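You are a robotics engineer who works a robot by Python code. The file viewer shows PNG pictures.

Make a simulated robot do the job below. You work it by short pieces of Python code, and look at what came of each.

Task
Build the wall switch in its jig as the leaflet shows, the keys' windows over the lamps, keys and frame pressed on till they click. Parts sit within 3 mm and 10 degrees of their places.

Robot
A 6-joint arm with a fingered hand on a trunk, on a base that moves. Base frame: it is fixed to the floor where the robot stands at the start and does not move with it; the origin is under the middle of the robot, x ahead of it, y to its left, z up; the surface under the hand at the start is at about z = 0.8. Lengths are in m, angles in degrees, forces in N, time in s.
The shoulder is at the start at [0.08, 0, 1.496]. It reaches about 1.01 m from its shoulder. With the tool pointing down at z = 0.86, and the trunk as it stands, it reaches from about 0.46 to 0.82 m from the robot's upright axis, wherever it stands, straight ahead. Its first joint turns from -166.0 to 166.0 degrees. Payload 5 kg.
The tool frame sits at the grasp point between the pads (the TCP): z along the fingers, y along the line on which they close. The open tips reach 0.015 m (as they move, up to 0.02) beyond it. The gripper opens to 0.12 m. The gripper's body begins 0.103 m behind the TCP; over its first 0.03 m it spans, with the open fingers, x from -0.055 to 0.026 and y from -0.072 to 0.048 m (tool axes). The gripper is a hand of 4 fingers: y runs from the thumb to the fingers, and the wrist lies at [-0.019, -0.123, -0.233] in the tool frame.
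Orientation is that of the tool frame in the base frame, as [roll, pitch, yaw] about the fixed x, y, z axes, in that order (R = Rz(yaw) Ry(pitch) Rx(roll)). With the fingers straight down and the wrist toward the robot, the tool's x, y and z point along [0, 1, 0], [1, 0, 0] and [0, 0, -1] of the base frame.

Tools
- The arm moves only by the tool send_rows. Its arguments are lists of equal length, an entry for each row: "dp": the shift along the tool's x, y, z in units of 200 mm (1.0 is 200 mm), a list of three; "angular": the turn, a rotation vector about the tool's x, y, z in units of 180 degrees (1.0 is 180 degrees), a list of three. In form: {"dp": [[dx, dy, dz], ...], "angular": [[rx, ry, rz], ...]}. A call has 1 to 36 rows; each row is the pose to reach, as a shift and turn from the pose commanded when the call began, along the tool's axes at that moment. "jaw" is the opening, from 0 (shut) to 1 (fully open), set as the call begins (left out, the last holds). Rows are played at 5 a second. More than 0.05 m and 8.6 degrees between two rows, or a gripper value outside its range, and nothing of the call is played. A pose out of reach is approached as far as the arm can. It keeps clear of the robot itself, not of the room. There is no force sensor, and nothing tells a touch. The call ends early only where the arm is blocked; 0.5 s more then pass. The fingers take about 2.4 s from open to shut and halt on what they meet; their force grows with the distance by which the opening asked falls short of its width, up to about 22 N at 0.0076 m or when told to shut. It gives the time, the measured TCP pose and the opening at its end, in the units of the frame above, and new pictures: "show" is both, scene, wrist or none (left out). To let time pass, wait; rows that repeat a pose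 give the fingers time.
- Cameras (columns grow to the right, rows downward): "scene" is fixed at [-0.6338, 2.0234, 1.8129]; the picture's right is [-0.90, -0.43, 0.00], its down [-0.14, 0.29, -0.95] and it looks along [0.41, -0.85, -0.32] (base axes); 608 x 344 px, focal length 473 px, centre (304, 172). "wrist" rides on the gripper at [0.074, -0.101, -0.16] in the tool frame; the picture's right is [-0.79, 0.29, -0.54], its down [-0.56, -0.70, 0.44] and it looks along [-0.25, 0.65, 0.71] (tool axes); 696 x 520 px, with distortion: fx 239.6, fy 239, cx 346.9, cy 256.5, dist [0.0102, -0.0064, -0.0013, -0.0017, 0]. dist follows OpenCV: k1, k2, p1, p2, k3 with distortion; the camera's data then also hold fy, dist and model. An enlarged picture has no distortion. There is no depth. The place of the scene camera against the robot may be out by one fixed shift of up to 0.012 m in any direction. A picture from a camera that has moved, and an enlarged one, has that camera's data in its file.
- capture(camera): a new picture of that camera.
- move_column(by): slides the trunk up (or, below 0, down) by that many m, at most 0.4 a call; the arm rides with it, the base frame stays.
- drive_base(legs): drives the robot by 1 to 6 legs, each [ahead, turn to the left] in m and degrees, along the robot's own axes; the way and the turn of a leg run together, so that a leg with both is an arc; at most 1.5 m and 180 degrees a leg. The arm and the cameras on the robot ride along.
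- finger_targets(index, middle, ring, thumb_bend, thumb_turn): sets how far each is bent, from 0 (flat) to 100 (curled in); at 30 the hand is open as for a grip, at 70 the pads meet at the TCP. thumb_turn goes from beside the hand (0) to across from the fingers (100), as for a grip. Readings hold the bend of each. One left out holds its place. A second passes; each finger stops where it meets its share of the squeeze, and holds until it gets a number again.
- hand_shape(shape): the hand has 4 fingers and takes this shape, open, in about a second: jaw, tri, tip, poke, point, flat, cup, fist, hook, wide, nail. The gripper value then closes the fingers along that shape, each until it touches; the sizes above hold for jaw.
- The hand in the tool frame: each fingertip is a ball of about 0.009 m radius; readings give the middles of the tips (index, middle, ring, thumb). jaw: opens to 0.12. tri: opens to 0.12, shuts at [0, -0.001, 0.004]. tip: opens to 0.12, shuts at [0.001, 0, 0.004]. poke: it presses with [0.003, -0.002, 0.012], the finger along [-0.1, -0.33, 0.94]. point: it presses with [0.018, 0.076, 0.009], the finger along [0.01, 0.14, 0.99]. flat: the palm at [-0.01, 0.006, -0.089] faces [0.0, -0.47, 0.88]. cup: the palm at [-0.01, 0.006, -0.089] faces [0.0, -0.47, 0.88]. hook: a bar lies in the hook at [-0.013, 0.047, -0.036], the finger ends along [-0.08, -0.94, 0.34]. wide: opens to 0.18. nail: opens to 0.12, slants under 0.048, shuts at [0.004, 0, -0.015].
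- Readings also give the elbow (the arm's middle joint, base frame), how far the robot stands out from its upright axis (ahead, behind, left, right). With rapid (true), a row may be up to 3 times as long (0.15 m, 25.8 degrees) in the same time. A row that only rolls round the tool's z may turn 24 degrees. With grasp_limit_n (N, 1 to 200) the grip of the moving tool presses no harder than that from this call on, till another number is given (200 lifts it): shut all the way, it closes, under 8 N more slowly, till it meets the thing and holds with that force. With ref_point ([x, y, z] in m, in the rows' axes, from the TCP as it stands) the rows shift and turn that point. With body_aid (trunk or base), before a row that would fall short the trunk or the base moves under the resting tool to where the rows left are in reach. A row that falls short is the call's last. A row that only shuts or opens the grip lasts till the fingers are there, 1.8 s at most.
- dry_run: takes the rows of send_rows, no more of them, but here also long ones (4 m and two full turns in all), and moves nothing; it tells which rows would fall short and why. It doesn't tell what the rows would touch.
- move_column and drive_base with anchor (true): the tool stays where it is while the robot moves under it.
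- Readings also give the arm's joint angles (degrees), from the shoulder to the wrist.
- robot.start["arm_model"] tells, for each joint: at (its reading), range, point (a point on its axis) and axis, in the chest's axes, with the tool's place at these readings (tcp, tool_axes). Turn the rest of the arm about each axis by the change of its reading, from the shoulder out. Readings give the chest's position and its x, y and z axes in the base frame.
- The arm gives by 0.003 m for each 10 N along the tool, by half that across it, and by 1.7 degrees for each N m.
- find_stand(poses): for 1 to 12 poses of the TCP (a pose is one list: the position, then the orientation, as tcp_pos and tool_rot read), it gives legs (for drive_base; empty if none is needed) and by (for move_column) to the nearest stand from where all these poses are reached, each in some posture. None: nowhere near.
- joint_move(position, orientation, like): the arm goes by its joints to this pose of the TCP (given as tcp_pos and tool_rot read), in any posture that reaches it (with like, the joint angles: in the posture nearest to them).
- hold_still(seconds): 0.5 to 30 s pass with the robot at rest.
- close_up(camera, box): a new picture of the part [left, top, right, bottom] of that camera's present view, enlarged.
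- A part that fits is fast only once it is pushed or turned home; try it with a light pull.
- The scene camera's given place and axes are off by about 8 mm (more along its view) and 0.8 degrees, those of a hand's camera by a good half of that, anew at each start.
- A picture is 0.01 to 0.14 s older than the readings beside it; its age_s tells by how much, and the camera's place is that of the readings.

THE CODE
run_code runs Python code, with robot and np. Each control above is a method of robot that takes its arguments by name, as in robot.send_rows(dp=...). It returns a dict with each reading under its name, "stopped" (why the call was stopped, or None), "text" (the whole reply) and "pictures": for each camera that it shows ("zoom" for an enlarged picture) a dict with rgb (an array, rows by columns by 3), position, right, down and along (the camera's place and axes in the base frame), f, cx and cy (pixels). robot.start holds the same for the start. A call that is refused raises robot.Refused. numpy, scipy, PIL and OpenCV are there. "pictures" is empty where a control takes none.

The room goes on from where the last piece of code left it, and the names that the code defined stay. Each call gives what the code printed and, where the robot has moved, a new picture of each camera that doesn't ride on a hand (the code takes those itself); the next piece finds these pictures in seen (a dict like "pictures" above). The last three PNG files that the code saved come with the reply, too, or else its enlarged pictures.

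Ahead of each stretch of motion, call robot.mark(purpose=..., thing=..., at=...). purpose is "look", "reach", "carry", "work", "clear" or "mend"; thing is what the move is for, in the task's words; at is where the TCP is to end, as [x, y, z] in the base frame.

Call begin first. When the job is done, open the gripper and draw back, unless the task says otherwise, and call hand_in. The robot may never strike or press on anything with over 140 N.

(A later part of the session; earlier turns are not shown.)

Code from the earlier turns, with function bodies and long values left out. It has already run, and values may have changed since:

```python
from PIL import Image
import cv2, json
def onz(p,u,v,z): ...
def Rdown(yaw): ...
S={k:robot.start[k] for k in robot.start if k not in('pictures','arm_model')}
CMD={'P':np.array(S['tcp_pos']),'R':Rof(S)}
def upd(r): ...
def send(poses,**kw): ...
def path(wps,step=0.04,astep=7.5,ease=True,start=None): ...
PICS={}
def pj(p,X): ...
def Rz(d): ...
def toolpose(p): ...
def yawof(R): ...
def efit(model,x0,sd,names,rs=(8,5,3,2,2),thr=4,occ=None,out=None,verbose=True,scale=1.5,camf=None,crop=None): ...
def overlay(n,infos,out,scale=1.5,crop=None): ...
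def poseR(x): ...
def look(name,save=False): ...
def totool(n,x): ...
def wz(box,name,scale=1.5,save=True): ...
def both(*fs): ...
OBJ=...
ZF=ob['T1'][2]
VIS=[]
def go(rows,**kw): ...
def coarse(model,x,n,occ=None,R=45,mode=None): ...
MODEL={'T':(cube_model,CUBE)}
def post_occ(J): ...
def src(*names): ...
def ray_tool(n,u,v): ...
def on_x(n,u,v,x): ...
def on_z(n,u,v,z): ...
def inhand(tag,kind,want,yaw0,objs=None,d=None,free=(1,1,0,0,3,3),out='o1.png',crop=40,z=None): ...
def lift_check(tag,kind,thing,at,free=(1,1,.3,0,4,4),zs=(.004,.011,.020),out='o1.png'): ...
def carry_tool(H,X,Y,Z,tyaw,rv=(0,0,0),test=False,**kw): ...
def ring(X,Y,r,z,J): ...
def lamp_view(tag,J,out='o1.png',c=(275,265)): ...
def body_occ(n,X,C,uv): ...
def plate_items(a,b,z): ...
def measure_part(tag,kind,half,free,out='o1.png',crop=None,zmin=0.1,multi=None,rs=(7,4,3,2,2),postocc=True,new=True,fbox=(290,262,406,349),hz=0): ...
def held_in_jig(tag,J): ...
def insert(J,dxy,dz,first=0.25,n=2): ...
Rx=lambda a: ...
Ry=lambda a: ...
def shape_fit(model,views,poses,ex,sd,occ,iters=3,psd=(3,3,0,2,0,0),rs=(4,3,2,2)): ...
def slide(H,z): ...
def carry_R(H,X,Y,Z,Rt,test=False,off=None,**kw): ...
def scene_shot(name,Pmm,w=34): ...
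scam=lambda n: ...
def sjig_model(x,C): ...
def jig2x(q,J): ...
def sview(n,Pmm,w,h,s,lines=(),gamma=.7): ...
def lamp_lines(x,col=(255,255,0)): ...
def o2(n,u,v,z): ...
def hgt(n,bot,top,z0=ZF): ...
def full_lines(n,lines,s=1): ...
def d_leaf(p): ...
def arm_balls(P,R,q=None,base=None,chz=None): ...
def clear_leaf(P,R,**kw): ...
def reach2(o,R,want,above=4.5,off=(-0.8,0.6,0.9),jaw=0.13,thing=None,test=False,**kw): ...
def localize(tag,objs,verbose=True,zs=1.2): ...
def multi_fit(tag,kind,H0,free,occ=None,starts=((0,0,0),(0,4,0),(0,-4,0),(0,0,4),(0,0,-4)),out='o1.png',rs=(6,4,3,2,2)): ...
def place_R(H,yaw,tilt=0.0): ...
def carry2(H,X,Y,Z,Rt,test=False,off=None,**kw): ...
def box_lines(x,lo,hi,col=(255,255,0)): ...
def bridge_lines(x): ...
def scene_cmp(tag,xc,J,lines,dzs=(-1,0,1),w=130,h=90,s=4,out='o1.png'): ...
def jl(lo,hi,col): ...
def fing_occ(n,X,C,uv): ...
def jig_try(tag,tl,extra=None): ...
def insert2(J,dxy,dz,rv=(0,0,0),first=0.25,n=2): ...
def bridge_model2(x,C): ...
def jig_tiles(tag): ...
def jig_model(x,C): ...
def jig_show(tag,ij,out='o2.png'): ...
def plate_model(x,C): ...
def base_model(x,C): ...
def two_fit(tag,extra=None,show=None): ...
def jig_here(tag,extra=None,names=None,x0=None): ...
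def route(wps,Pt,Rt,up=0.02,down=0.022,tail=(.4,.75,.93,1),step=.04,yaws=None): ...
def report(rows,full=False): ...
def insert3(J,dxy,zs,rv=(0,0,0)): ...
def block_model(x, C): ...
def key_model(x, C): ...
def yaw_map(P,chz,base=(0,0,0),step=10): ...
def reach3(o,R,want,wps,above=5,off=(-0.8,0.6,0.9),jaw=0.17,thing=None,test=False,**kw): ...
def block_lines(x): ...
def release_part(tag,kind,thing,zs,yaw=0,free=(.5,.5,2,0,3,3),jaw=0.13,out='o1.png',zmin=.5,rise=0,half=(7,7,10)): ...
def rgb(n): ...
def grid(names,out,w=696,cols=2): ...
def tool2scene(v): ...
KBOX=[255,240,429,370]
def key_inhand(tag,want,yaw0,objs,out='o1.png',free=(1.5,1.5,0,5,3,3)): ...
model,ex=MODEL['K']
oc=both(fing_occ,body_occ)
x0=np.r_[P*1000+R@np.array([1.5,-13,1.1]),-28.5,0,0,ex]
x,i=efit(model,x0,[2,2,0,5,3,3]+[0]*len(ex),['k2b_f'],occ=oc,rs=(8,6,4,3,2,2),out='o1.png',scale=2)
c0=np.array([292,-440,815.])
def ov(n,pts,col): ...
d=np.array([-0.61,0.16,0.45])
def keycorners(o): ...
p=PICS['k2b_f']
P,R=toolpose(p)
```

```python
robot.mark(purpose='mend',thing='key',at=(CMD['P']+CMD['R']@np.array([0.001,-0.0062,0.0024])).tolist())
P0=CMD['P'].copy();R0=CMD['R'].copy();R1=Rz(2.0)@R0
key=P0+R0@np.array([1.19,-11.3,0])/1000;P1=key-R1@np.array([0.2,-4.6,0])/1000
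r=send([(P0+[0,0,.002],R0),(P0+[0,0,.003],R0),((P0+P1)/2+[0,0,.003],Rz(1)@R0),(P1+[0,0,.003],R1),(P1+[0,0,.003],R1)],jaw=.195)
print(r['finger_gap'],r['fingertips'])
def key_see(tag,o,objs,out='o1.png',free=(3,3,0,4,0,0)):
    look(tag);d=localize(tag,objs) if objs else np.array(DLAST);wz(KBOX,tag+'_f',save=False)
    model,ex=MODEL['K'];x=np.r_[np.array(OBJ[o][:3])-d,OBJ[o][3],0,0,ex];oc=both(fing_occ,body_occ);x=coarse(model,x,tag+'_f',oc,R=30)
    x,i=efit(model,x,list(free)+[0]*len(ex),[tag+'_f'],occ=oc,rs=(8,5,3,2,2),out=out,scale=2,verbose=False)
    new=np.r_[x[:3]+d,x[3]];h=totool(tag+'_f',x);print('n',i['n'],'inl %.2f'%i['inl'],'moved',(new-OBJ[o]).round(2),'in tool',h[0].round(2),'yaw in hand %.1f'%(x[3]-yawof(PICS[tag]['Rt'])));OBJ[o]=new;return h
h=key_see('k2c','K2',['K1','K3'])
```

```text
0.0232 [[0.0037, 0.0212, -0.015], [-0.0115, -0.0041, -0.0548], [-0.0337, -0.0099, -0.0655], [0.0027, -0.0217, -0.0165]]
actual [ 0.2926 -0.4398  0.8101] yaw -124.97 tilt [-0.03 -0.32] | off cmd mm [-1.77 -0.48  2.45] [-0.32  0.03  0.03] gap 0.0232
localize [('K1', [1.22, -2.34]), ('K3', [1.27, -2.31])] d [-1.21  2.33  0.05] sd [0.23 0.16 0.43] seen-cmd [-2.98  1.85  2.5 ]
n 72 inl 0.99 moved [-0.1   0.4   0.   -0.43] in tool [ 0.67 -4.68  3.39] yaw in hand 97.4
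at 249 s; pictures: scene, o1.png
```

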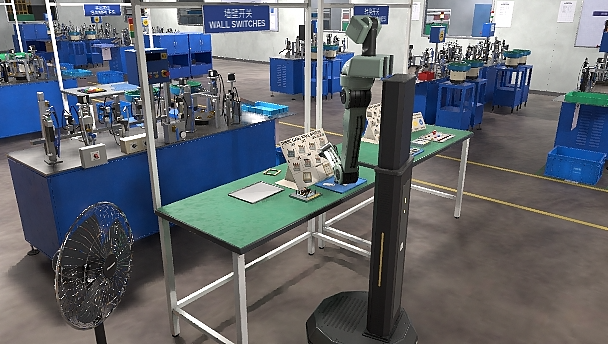

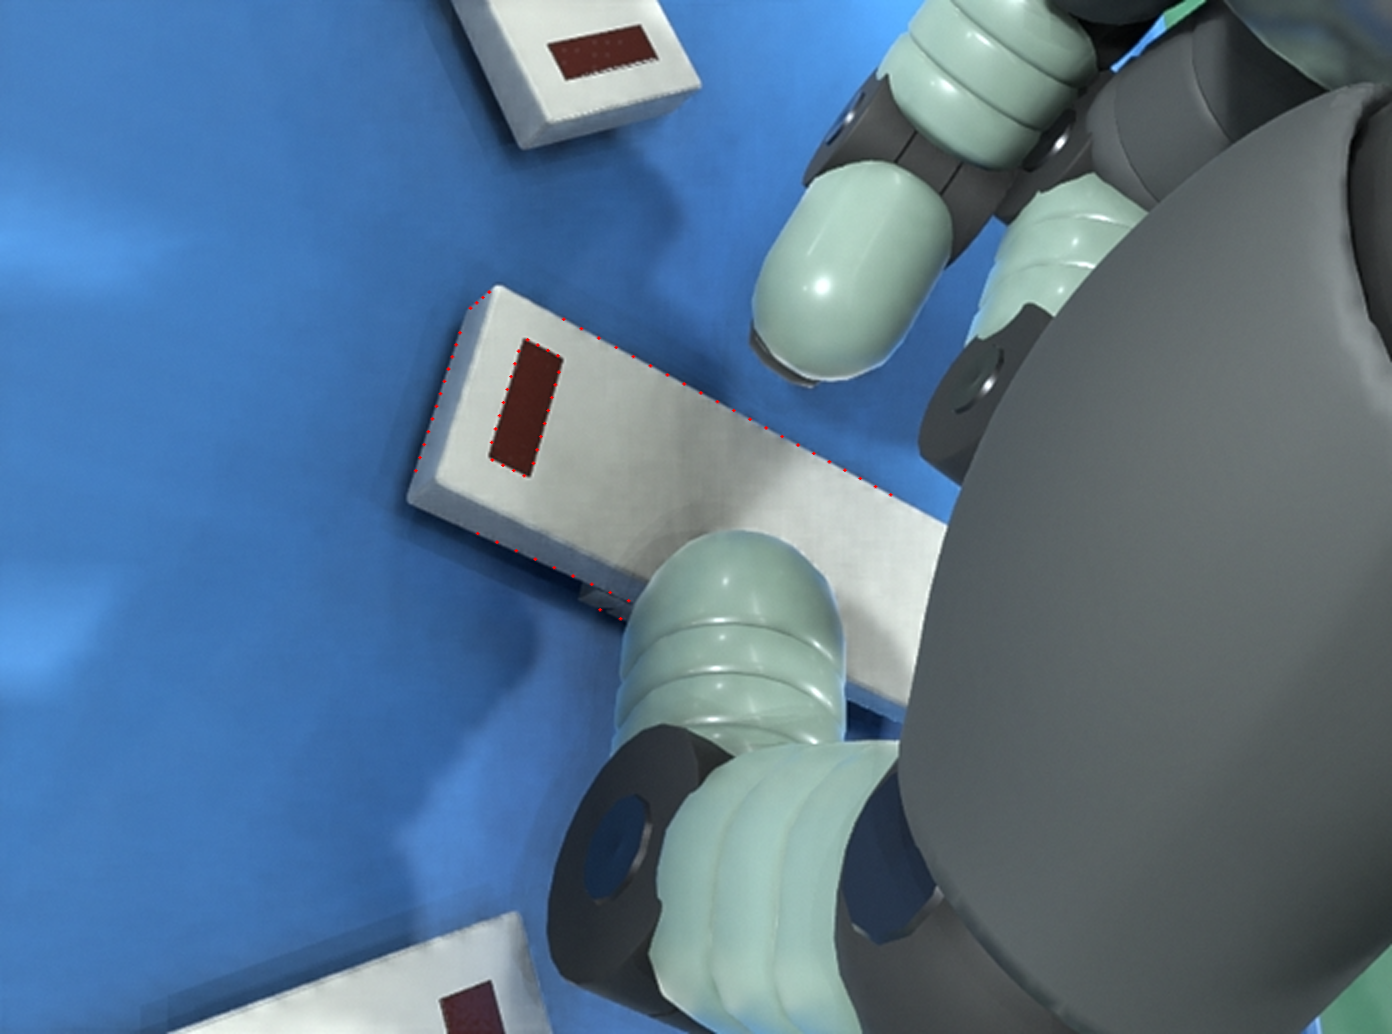

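```python
robot.mark(purpose='reach',thing='key',at=(CMD['P']-[0,0,.0052]).tolist())
P1=CMD['P']+CMD['R']@np.array([0.3,0.3,5.2])/1000
r=send([(P1+[0,0,.0025],CMD['R']),(P1,CMD['R']),(P1,CMD['R'])]);print(r['tcp_pos'],r['fingertips'][0],r['fingertips'][3])
r=send([(CMD['P'],CMD['R'])],jaw=0,grasp_limit_n=5);print('pinched',r['finger_gap'],r['fingertips'][0],r['fingertips'][3])
H=key_inhand('k2d',np.array([0.4,-4.5,-1.4]),-27.6,['K1','K3'])
```

```text
[0.2938, -0.4391, 0.8057] [0.0037, 0.0212, -0.015] [0.0034, -0.0211, -0.0173]
pinched 0.0147 [0.0039, 0.0177, -0.0138] [0.0032, -0.0149, -0.0166]
actual [ 0.294  -0.4409  0.8068] yaw -125.03 tilt [ 0.22 -0.4 ] | off cmd mm [-0.37 -1.17  4.38] [-0.4  -0.22 -0.03] gap 0.0147
localize [('K1', [2.04, -2.45]), ('K3', [2.1, -1.93])] d [-1.87  2.38  0.44] sd [0.23 0.17 0.43] seen-cmd [-2.24  1.21  4.82]
fit [ 295.55 -438.41  806.3   -27.18   -0.81   -0.81   33.49   11.2     4.12    3.7     7.35   11.5    11.43   24.39   29.27    6.96] n 70/70 inl 0.94 med 0.13 sd [0.1  0.08 0.   0.23 0.55 0.35 0.   0.   0.   0.   0.   0.   0.   0.   0.   0.  ]
H [-0.17 -2.9   0.52] yaw in hand 97.9 up in tool [-0.5 -0.5]
at 250 s; pictures: scene, o1.png
```

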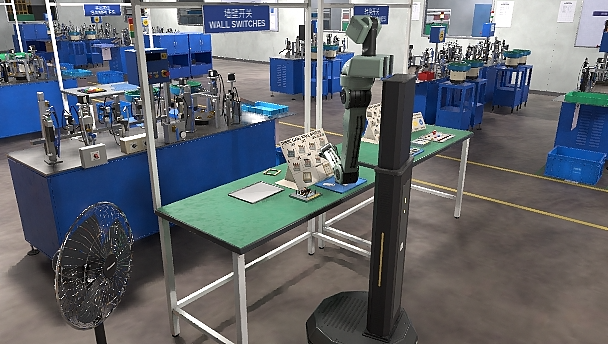

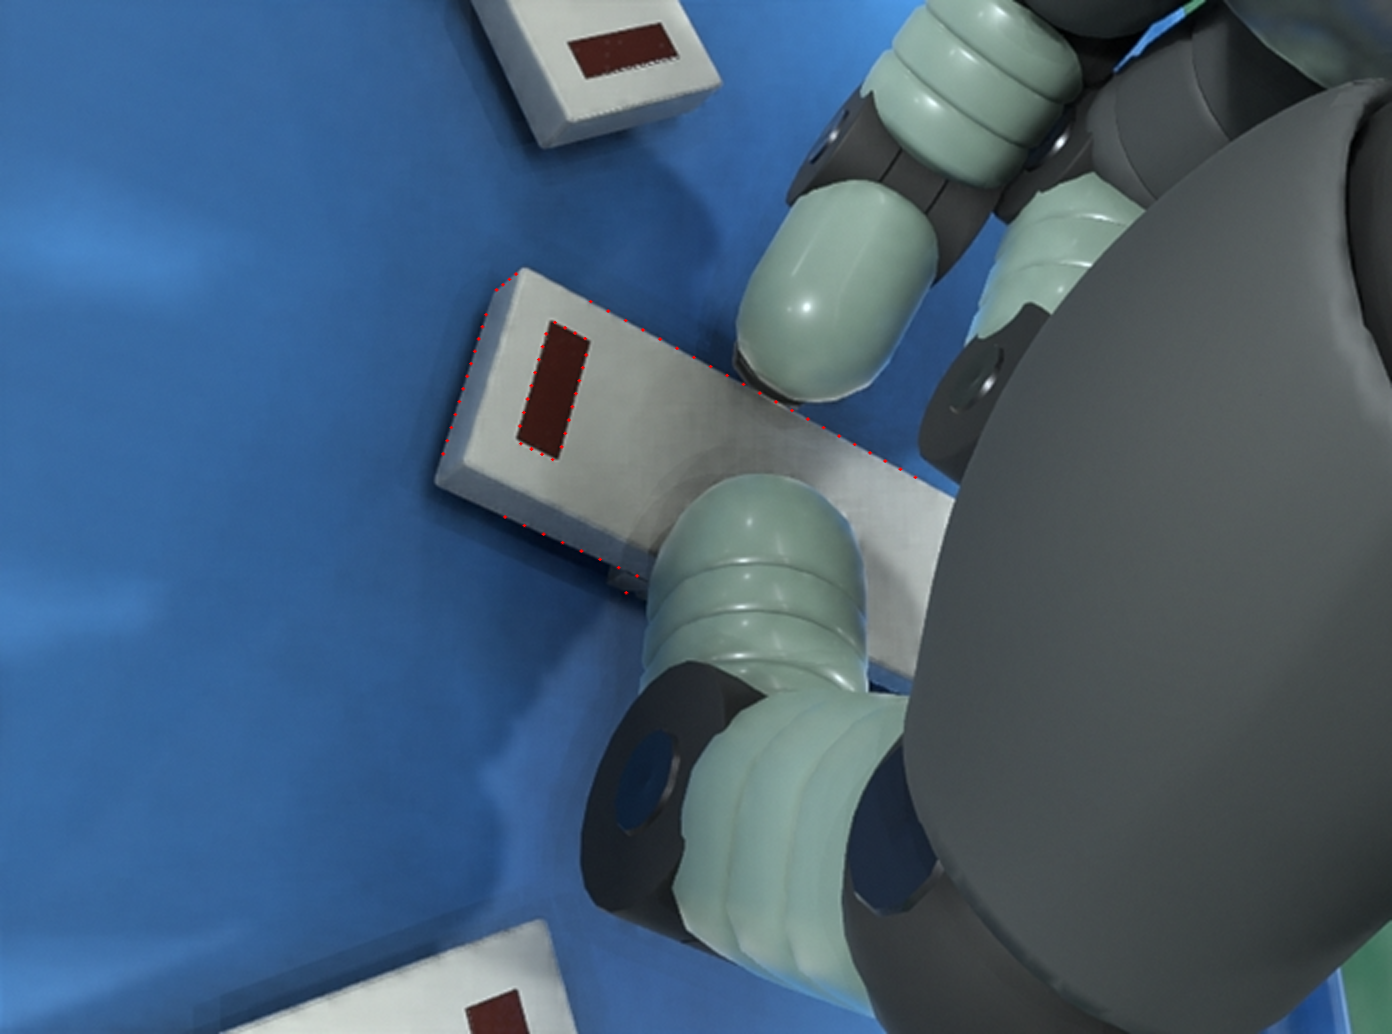

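```python
sc=[k for k,p in PICS.items() if np.linalg.norm(np.array(p['position'])-np.array([-0.6338,2.0234,1.8129]))<.05]
print([(k,int(PICS[k]['f'])) for k in sc])
print([(v[0],round(yawof(PICS[v[0]]['Rt']))) for v in VIS])
```

```text
[('lrc_s', 7561), ('lrc_s2', 7561), ('lrc_s3', 7561), ('lrh_s', 7561), ('lod_s', 7561), ('loe_s', 7561), ('loh_s', 7561), ('loh_sk', 4788), ('loh_sl', 2210), ('b2d_s', 7561), ('b2e_s', 7561), ('b2f_s', 7561), ('b2g_s', 7561), ('b2h_s', 7561), ('b1a_s', 7561), ('b1d_s', 7561), ('b1f_s', 7561), ('b1g_s', 7561), ('b1h_s', 7561), ('b3d_s', 7561), ('b3e_s', 7561), ('b3f_s', 7561), ('b3g_s', 7561), ('cbd_s', 7561), ('cbe_s', 7561), ('cbf_s', 7561), ('cad_s', 7561), ('cae_s', 7561), ('caf_s', 7561), ('cag_s', 7561), ('cc_a_s', 7561), ('cc_b_s', 7561), ('cc_rs', 5744), ('cc_h', 5128), ('k2b_s', 6528)]
[('F3', -105), ('G', -105), ('H', -105), ('I', -105), ('W', -106), ('X', -106), ('AC', -109), ('AD', -107), ('AE', -105), ('AF', -105), ('AQ', -110), ('AR', -109), ('AS', -111), ('AT', -107), ('AU', -107), ('AY', -109), ('AZ', -108), ('BA', -108), ('t5d', -110), ('t5e', -110), ('t5f', -110), ('t4c', -106), ('t4d', -108), ('t4e', -108), ('t4f', -108), ('lgd', -76), ('lge', -76), ('lgf', -76), ('lgg', -76), ('lgh', -76), ('lgi', -76), ('lrc', -111), ('lrd', -111), ('lre', -111), ('lrf', -111), ('lrg', -111), ('loe', -119), ('lof', -119), ('log', -119), ('b2d', -107), ('b2e', -107), ('b2f', -110), ('b2g', -110), ('b1d', -19), ('b1e', -19), ('b1f', -19), ('b1g', -19), ('b3d', -17), ('b3e', -17), ('b3f', -17), ('cbd', -109), ('cbe', -109), ('cad', -109), ('cae', -109), ('caf', -109), ('cc_a', -111), ('cc_b', -111)]
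at 250 s; pictures: none, as the robot has not moved
```

```python
def up(n,box=None,s=3,g=.7):
    im=rgb(n)
    if box: im=im[box[1]:box[3],box[0]:box[2]]
    return ((cv2.resize(im,None,fx=s,fy=s,interpolation=cv2.INTER_CUBIC)/255.)**g*255).astype(np.uint8)
print(rgb('b1d_s').shape)
ims=[up(n,s=1.2) for n in('b1d_s','b1g_s','b1h_s','b3d_s','b3g_s','b1a_s')]
Image.fromarray(np.vstack([np.hstack(ims[0:2]),np.hstack(ims[2:4]),np.hstack(ims[4:6])])).save('o1.png')
Image.fromarray(up('L_nail',s=1.5)).save('o2.png')
```

```text
(344, 608, 3)
at 250 s; pictures: o1.png, o2.png
```

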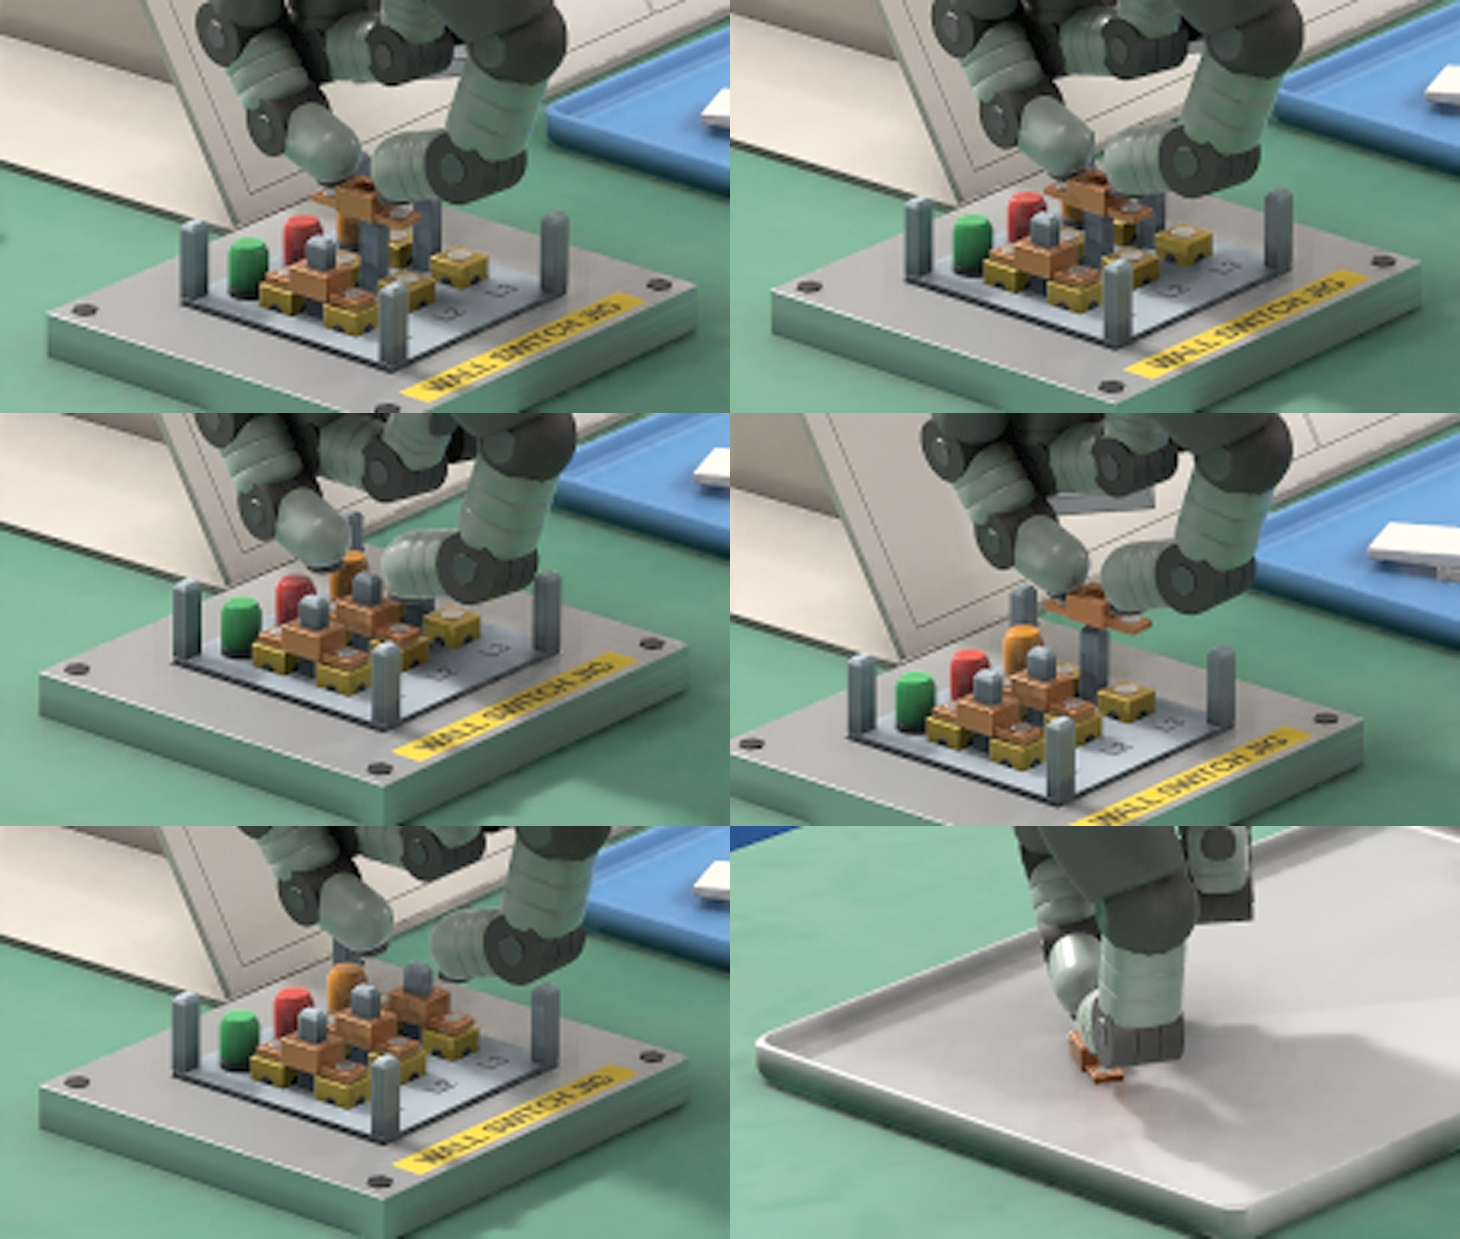

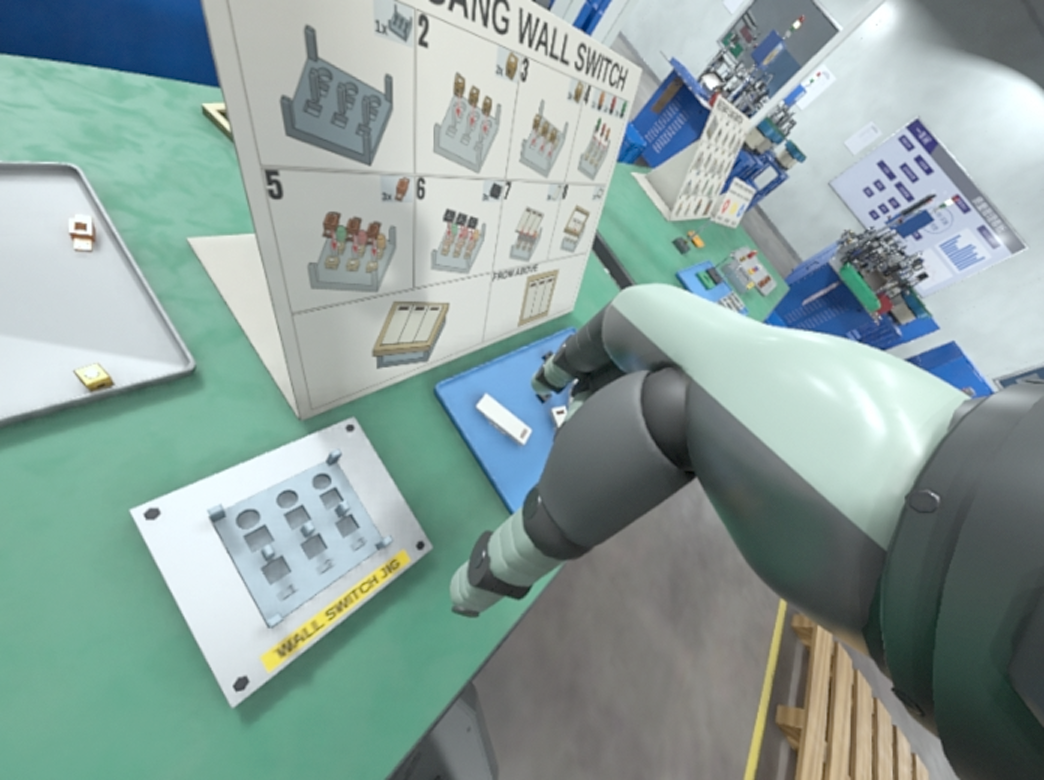

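```python
print([(j['range']) for j in robot.start['arm_model']['joints']] if 'joints' in robot.start['arm_model'] else robot.start['arm_model'].keys())
def ym(P,chz,base=(0,0,0)):
    o=yaw_map(P,chz,base);ks=sorted(o);return '%d %s %d'%(ks[0],''.join(o[k] for k in ks),ks[-1])
for n,P in (('K1',(.3606,-.3853,.82)),('K3',(.3067,-.514,.82)),('K2',(.294,-.436,.82)),('jig',(.4157,-.186,.85))):
    for chz in (1.25,1.33,1.421,1.5): print(n,chz,ym(P,chz))
```

```text
dict_keys(['at', 'range', 'point', 'axis', 'slides', 'tcp', 'tool_axes'])
K1 1.25 -230 xxxxxxxxxxxxeeeeeeeeeeeeexxxxxxxxxxxx 130
K1 1.33 -230 xxxxxxxxxx.................xxxxxxxxxx 130
K1 1.421 -230 xxxxxxx.......................xxxxxxx 130
K1 1.5 -230 x..................................xx 130
K3 1.25 -240 xxxxxxxxxxeeeeeeeeeeeeeee.xxxxxxxxxxx 120
K3 1.33 -240 xxxxxxxx.....................xxxxxxxx 120
K3 1.421 -240 xxxx..........................xxxxxxx 120
K3 1.5 -240 xxxxxxx....................xxxxxxxxxx 120
K2 1.25 -240 xxxxxxxxxxxxeeeeeeeeeeeeexxxxxxxxxxxx 120
K2 1.33 -240 xxxxxxxxxx.................xxxxxxxxxx 120
K2 1.421 -240 xxxxxxx........................xxxxxx 120
K2 1.5 -240 x................................xxxx 120
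jig 1.25 -200 xxxxxxxxxxxxxeeeeeeeeexxxxxxxxxxxxxxx 160
jig 1.33 -200 xxxxxxxxxxx..............xxxxxxxxxxxx 160
jig 1.421 -200 xxxxxxxxx......bbb.........xxxxxxxxxx 160
jig 1.5 -200 xxxxxx.........bbbb...........xxxxxxx 160
at 250 s; pictures: none, as the robot has not moved
```

```python
OBJ['K2']=np.array([293.7,-436.0,ZF,-27.2])
R0=CMD['R'].copy();P0=CMD['P'].copy();R1=Rdown(-27.2);P1=np.array([OBJ['K2'][0]/1000+.002,OBJ['K2'][1]/1000-.002,.848])
rows=[(P0+[0,0,.004],R0),(P0+[0,0,.011],R0)];rows+=path([((P0+P1)/2+[0,0,.012],Rdown(-85)),(P1,R1)],start=rows[-1],astep=7.8)
o=report(rows);print(len(rows))
robot.mark(purpose='mend',thing='key',at=P1.tolist())
r=go(rows,jaw=.24);r=robot.hand_shape(shape='tip');upd(r);print(S['fingertips'],S['finger_gap'],S['tcp_pos'])
look('k2e');d=localize('k2e',['K1','K2','K3']);Image.fromarray(up('k2e',s=2,g=1)).save('o1.png')
c0=np.array([292,-440,850.]);scene_shot('k2e_s',c0,w=60);Image.fromarray(up('k2e_s',s=2)).save('o2.png')
```

```text
rows 15 min leaflet 77.0 max ik err 0.0 q2 min -2.0 q6 min -89.0 low arm 945.0
15
[[0.0004, 0.0657, 0.0037], [-0.0115, -0.0041, -0.0548], [-0.0337, -0.0099, -0.0655], [0.0009, -0.0669, 0.0027]] 0.1127 [0.296, -0.4377, 0.8508]
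actual [ 0.2959 -0.4364  0.8507] yaw -27.20 tilt [-0.08 -0.36] | off cmd mm [0.21 1.56 2.73] [-0.36  0.08 -0.  ] gap 0.1127
localize [('K1', [-0.48, -1.96]), ('K2', [1.99, 2.51])] d [-3.07  1.87  5.2 ] sd [0.32 0.32 0.6 ] seen-cmd [-2.87  3.43  7.93]
at 258 s; pictures: scene, o1.png, o2.png
```

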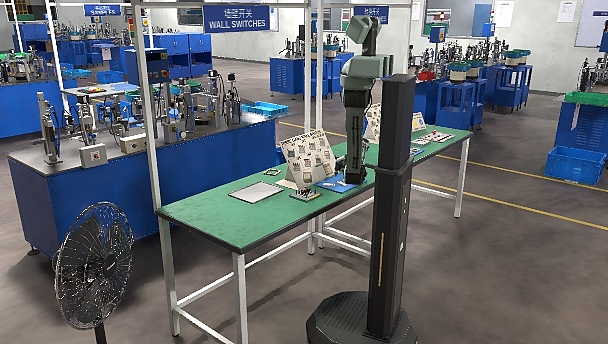

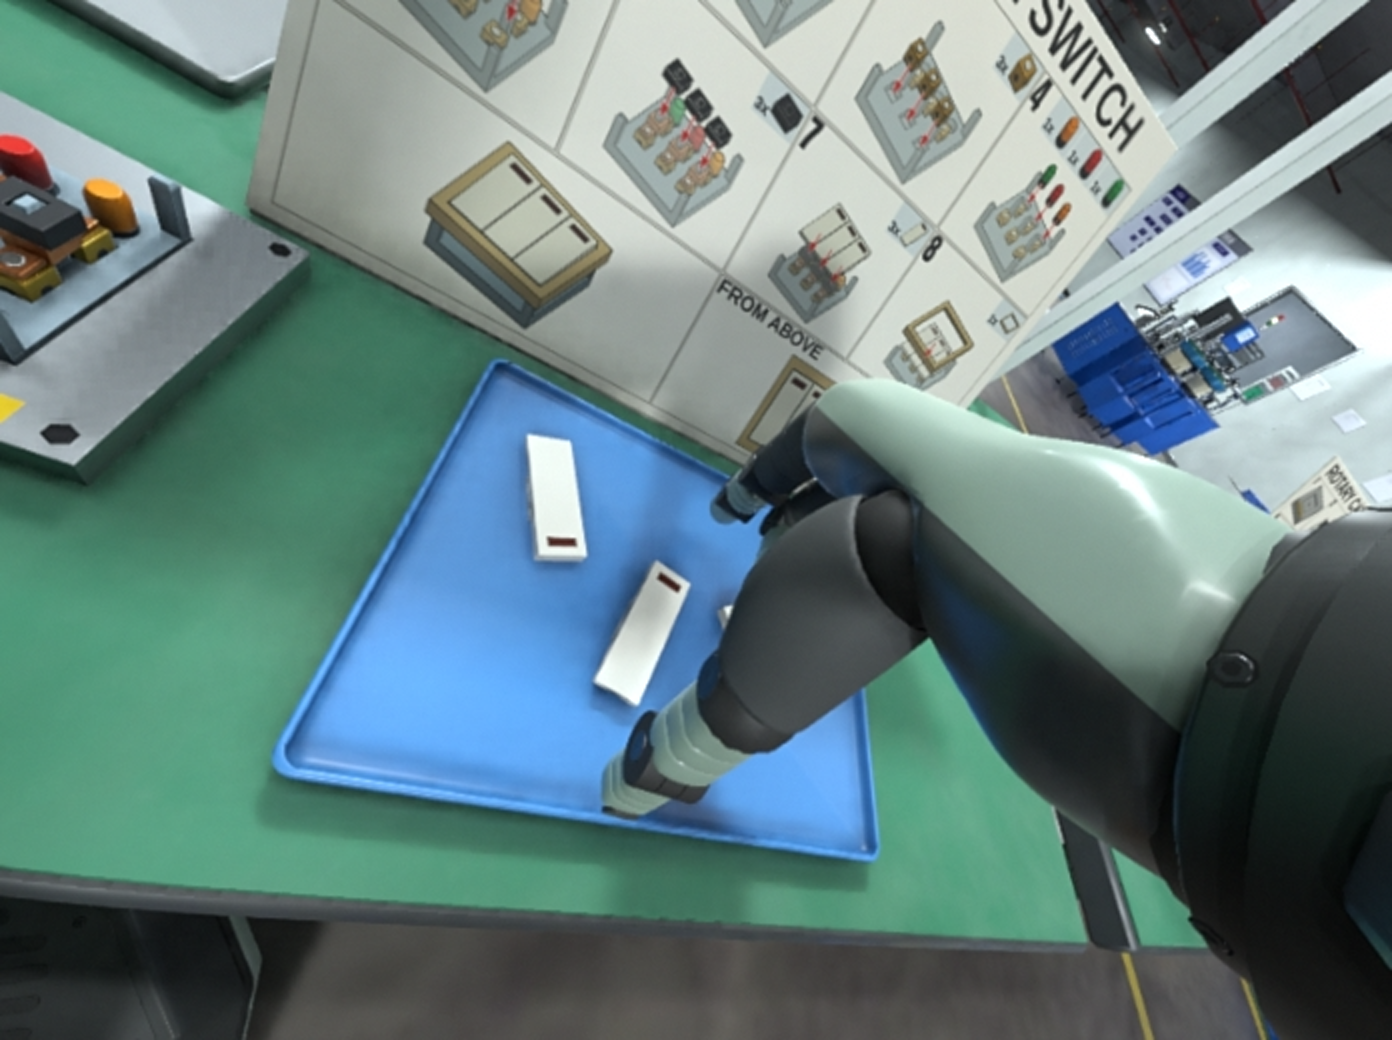

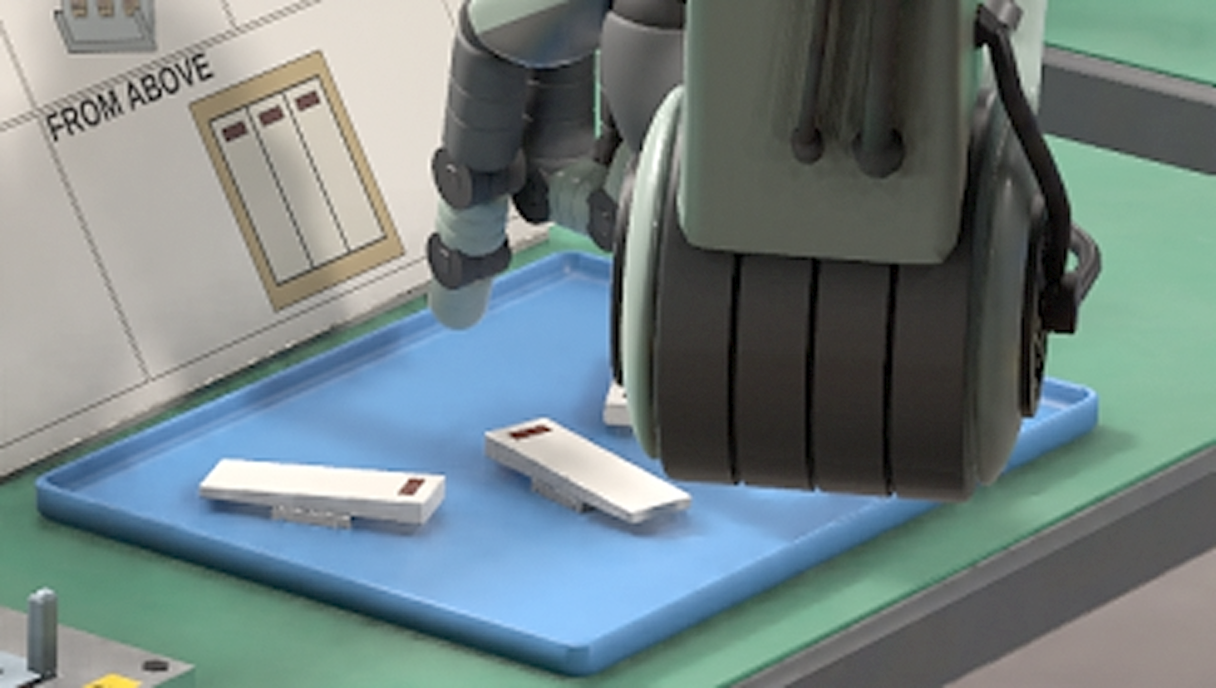

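```python
def fitkey(n,x0,free=(3,3,0,5,0,0),occ=None,R=30,out=None,rs=(8,5,3,2,2)):
    model,ex=MODEL['K'];x=np.r_[x0[:6],ex];occ=occ or both(fing_occ,body_occ)
    if R: x=coarse(model,x,n,occ,R=R)
    return efit(model,x,list(free)+[0]*len(ex),[n],occ=occ,rs=rs,verbose=False,**({'out':out,'scale':2} if out else {}))
wz([250,200,396,360],'k2e_f',save=False)
noocc=lambda n,X,C,uv: np.zeros(len(X),bool)
res=[]
for o in('K1','K2'):
    x,i=fitkey('k2e_f',np.r_[OBJ[o][:3]-[-1,2,.5],OBJ[o][3],0,0],occ=noocc);res.append(i);print(o,i['n'],i['inl'],(x[:4]-OBJ[o]).round(2),totool('k2e_f',x)[0].round(2))
    x2,i2=fitkey('k2e_f',x,free=(3,3,3,5,0,0),occ=noocc,R=0);print('  free z',(x2[:4]-OBJ[o]).round(2),i2['sd'][:3].round(2))
overlay('k2e_f',res,'o1.png');xk=x
```

```text
K1 119 0.9243697478991597 [-0.21 -2.05 -0.5  -0.14] [73.42 34.87 44.07]
  free z [-0.74 -1.71  0.46 -0.18] [0.14 0.09 0.25]
K2 120 0.9 [ 2.21  2.27 -0.5  -1.93] [ 2.69 -1.28 44.45]
  free z [ 1.98  2.73  0.27 -2.04] [0.07 0.12 0.21]
at 260 s; pictures: o1.png
```

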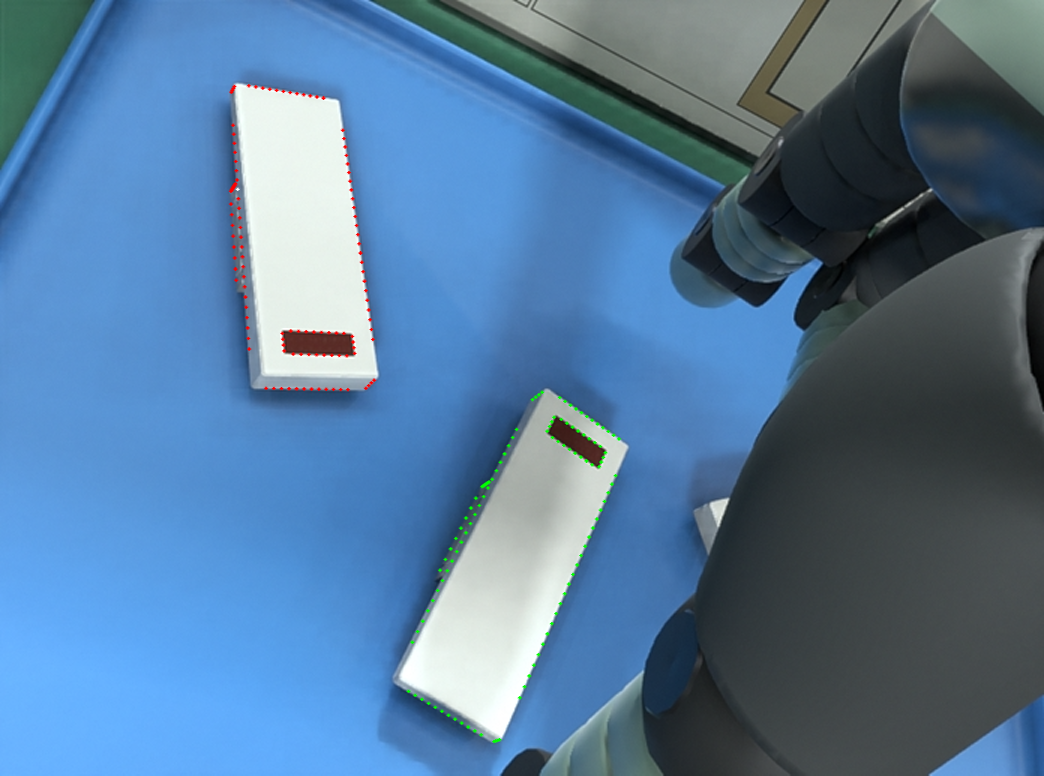

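```python
def ballov(n,ft,r=9,s=2,off=(0,0,0)):
    p=PICS[n];P,R=toolpose(p);im=up(n,s=s,g=.8).copy()
    for v in ft:
        c=P+R@(np.array(v)+np.array(off)/1000);w=c-p['position'];w/=np.linalg.norm(w);a=np.cross(w,[0,0,1]);a/=np.linalg.norm(a);b=np.cross(w,a)
        t=np.linspace(0,2*np.pi,40)[:,None];uv=(pj(p,c+r/1000*(np.cos(t)*a+np.sin(t)*b))+.5)*s-.5
        cv2.polylines(im,[np.round(uv*16).astype(np.int32)],False,(255,0,0),1,cv2.LINE_AA,4)
    return im
wz([270,360,386,447],'k2e_t',save=False);wz([320,215,436,302],'k2e_i',save=False)
ft=[S['fingertips'][0],S['fingertips'][3]]
Image.fromarray(np.hstack([ballov('k2e_t',ft,s=1),ballov('k2e_i',ft,s=1)])).save('o1.png')
print([(k,PICS[k].get('ft')) for k in ('C_f','D_f','F_f','G_f') if k in PICS])
```

```text
[('C_f', None), ('D_f', [[0.0019, 0.0135, 0.0051], [-0.0111, -0.0048, -0.0616], [-0.033, -0.008, -0.0708], [0.0007, -0.0132, 0.0038]]), ('F_f', [[0.0019, 0.0135, 0.0051], [-0.0105, -0.0028, -0.0664], [-0.0334, -0.0063, -0.077], [0.0007, -0.0132, 0.0038]]), ('G_f', [[0.0019, 0.0135, 0.0051], [-0.0105, -0.0028, -0.0664], [-0.0334, -0.0063, -0.077], [0.0007, -0.0132, 0.0038]])]
at 263 s; pictures: o1.png
```

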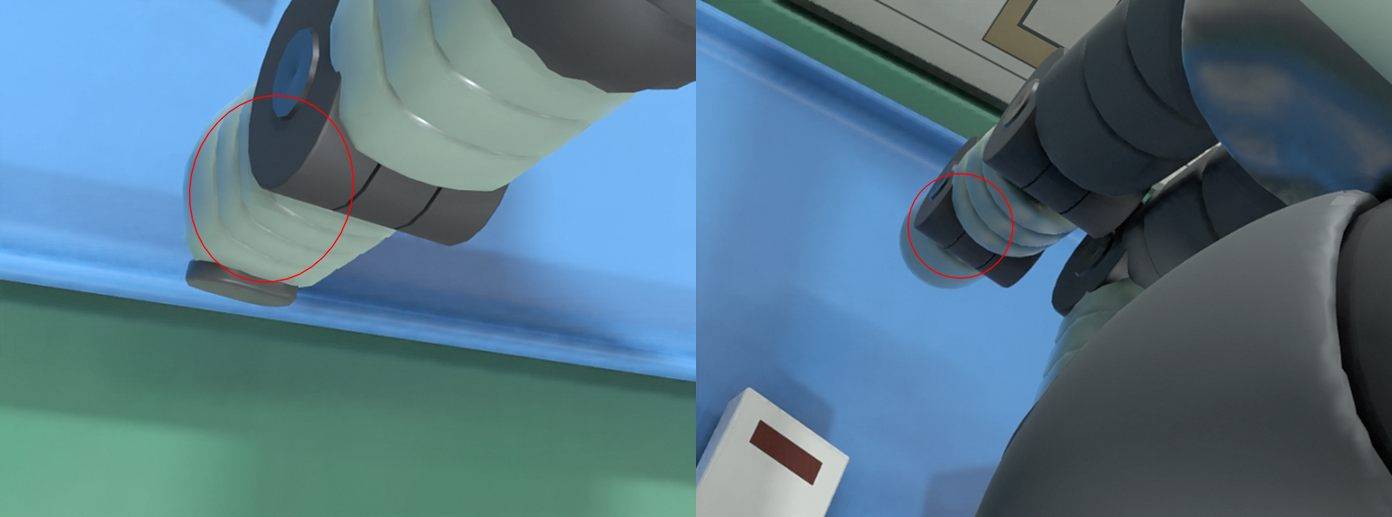

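```python
hk=totool('k2e_f',xk)[0];hk[2]=44.1
key=CMD['P']+CMD['R']@hk/1000;R1=Rdown(-29.2)@Rx(-0.9)
print((R1@np.array([0,-42,4.]))[2],(R1@np.array([0,42,4.]))[2])
wantT=np.array([1.3,-1.3,13.8]);Pg=key-R1@wantT/1000
rows=path([(Pg+[0,0,.018],R1),(Pg+[0,0,.004],R1)],step=.012)+[(Pg+[0,0,.004],R1)]
robot.mark(purpose='reach',thing='key',at=Pg.tolist())
r=go(rows,jaw=.69);print(len(rows),r['finger_gap'],r['fingertips'])
look('k2f');wz([262,232,436,362],'k2f_f',save=False);wz([232,180,348,267],'k2f_1',save=False)
x1,i1=fitkey('k2f_1',np.r_[OBJ['K1'][:3]-[0,2,0],OBJ['K1'][3],0,0],free=(3,3,2,5,0,0),occ=noocc);print('K1',i1['inl'],(x1[:4]-OBJ['K1']).round(2))
x,i=fitkey('k2f_f',xk,free=(3,3,0,4,0,0),out='o1.png');print(i['n'],i['inl'],x[:4],totool('k2f_f',x)[0])
```

```text
-4.659213857023115 -3.3397992028301684
4 0.0802 [[0.0005, 0.0493, 0.0052], [-0.0111, -0.005, -0.0585], [-0.0329, -0.0076, -0.0667], [0.0006, -0.0481, 0.0034]]
actual [ 0.2938 -0.437   0.8245] yaw -29.08 tilt [ 0.41 -0.57] | off cmd mm [-2.34 -0.32  2.8 ] [-0.13  0.38  0.12] gap 0.0802
K1 0.9326923076923077 [-1.67 -3.79  0.4  -0.18]
105 0.8761904761904762 [ 295.0266 -435.9743  806.2378  -29.4674] [ 1.61    0.399  18.2737]
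at 265 s; pictures: scene, o1.png
```

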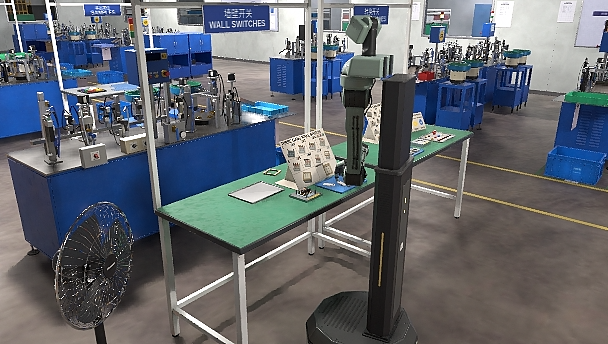

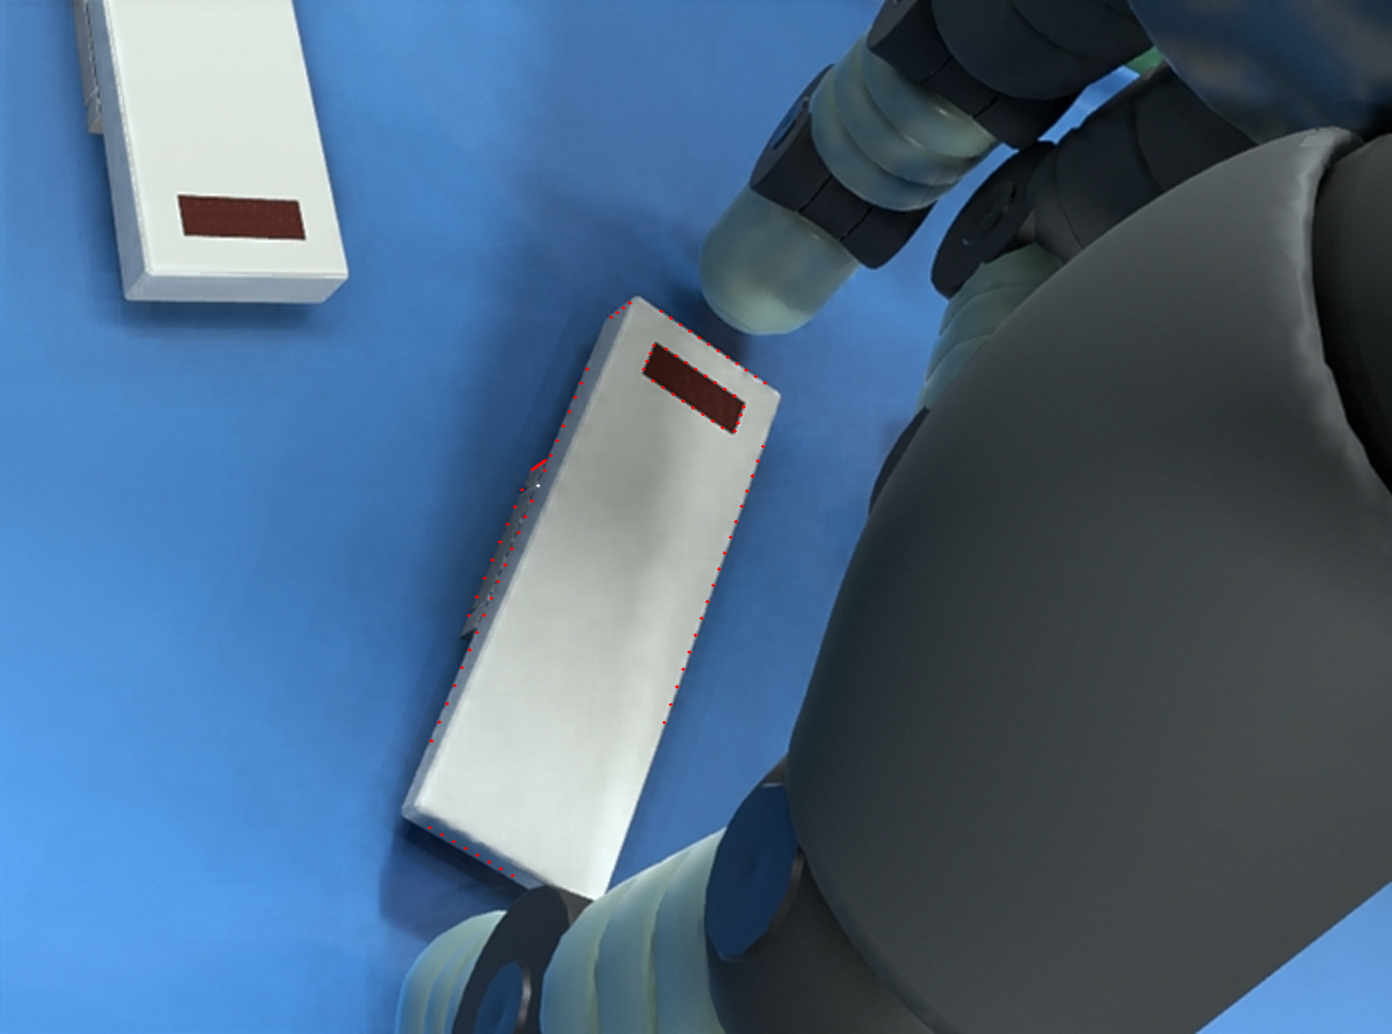

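```python
Pg=CMD['P']+CMD['R']@np.array([0.3,0.6,0])/1000-[0,0,.004]
r=send([(Pg+[0,0,.001],CMD['R']),(Pg,CMD['R']),(Pg,CMD['R'])]);print('down',((r['tcp_pos']-CMD['P'])*1000).round(1),r['fingertips'][0],r['fingertips'][3])
r=send([(CMD['P'],CMD['R'])],jaw=0,grasp_limit_n=9);print('pinched',r['finger_gap'],((r['tcp_pos']-CMD['P'])*1000).round(1),r['fingertips'][0],r['fingertips'][3])
KB2=[262,232,436,362]
look('k2g');wz(KB2,'k2g_f',save=False)
x,i=fitkey('k2g_f',x,free=(3,3,0,4,3,4),out='o1.png',R=20);H=totool('k2g_f',x);print(i['n'],i['inl'],x[:6],H[0])
x2,i2=fitkey('k2g_f',x,free=(3,3,3,4,3,4),R=0);print(x2[:6],totool('k2g_f',x2)[0],i2['sd'][:6].round(2))
c0=np.array([300,-440,825.]);scene_shot('k2g_s',c0,w=38);Image.fromarray(up('k2g_s',s=2)).save('o2.png')
```

```text
down [-0.9  0.4  1.6] [-0.0005, 0.0501, 0.0046] [0.0006, -0.0517, 0.0039]
pinched 0.0618 [-0.9  0.4  1.9] [-0.0001, 0.0392, 0.0046] [0.0006, -0.0432, 0.0037]
actual [ 0.2954 -0.436   0.8194] yaw -29.03 tilt [ 0.32 -0.51] | off cmd mm [-1.36  0.73  1.68] [-0.07  0.47  0.16] gap 0.0618
96 0.9270833333333334 [ 292.6905 -432.7006  806.2378  -29.6937   -0.7619    0.5501] [ 1.6251 -4.0948 13.1231]
[ 292.4798 -432.3639  806.565   -29.4754   -0.4753    0.0742] [ 1.8156 -4.4394 12.7918] [0.16 0.3  0.42 0.14 0.53 0.34]
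at 267 s; pictures: scene, o1.png, o2.png
```

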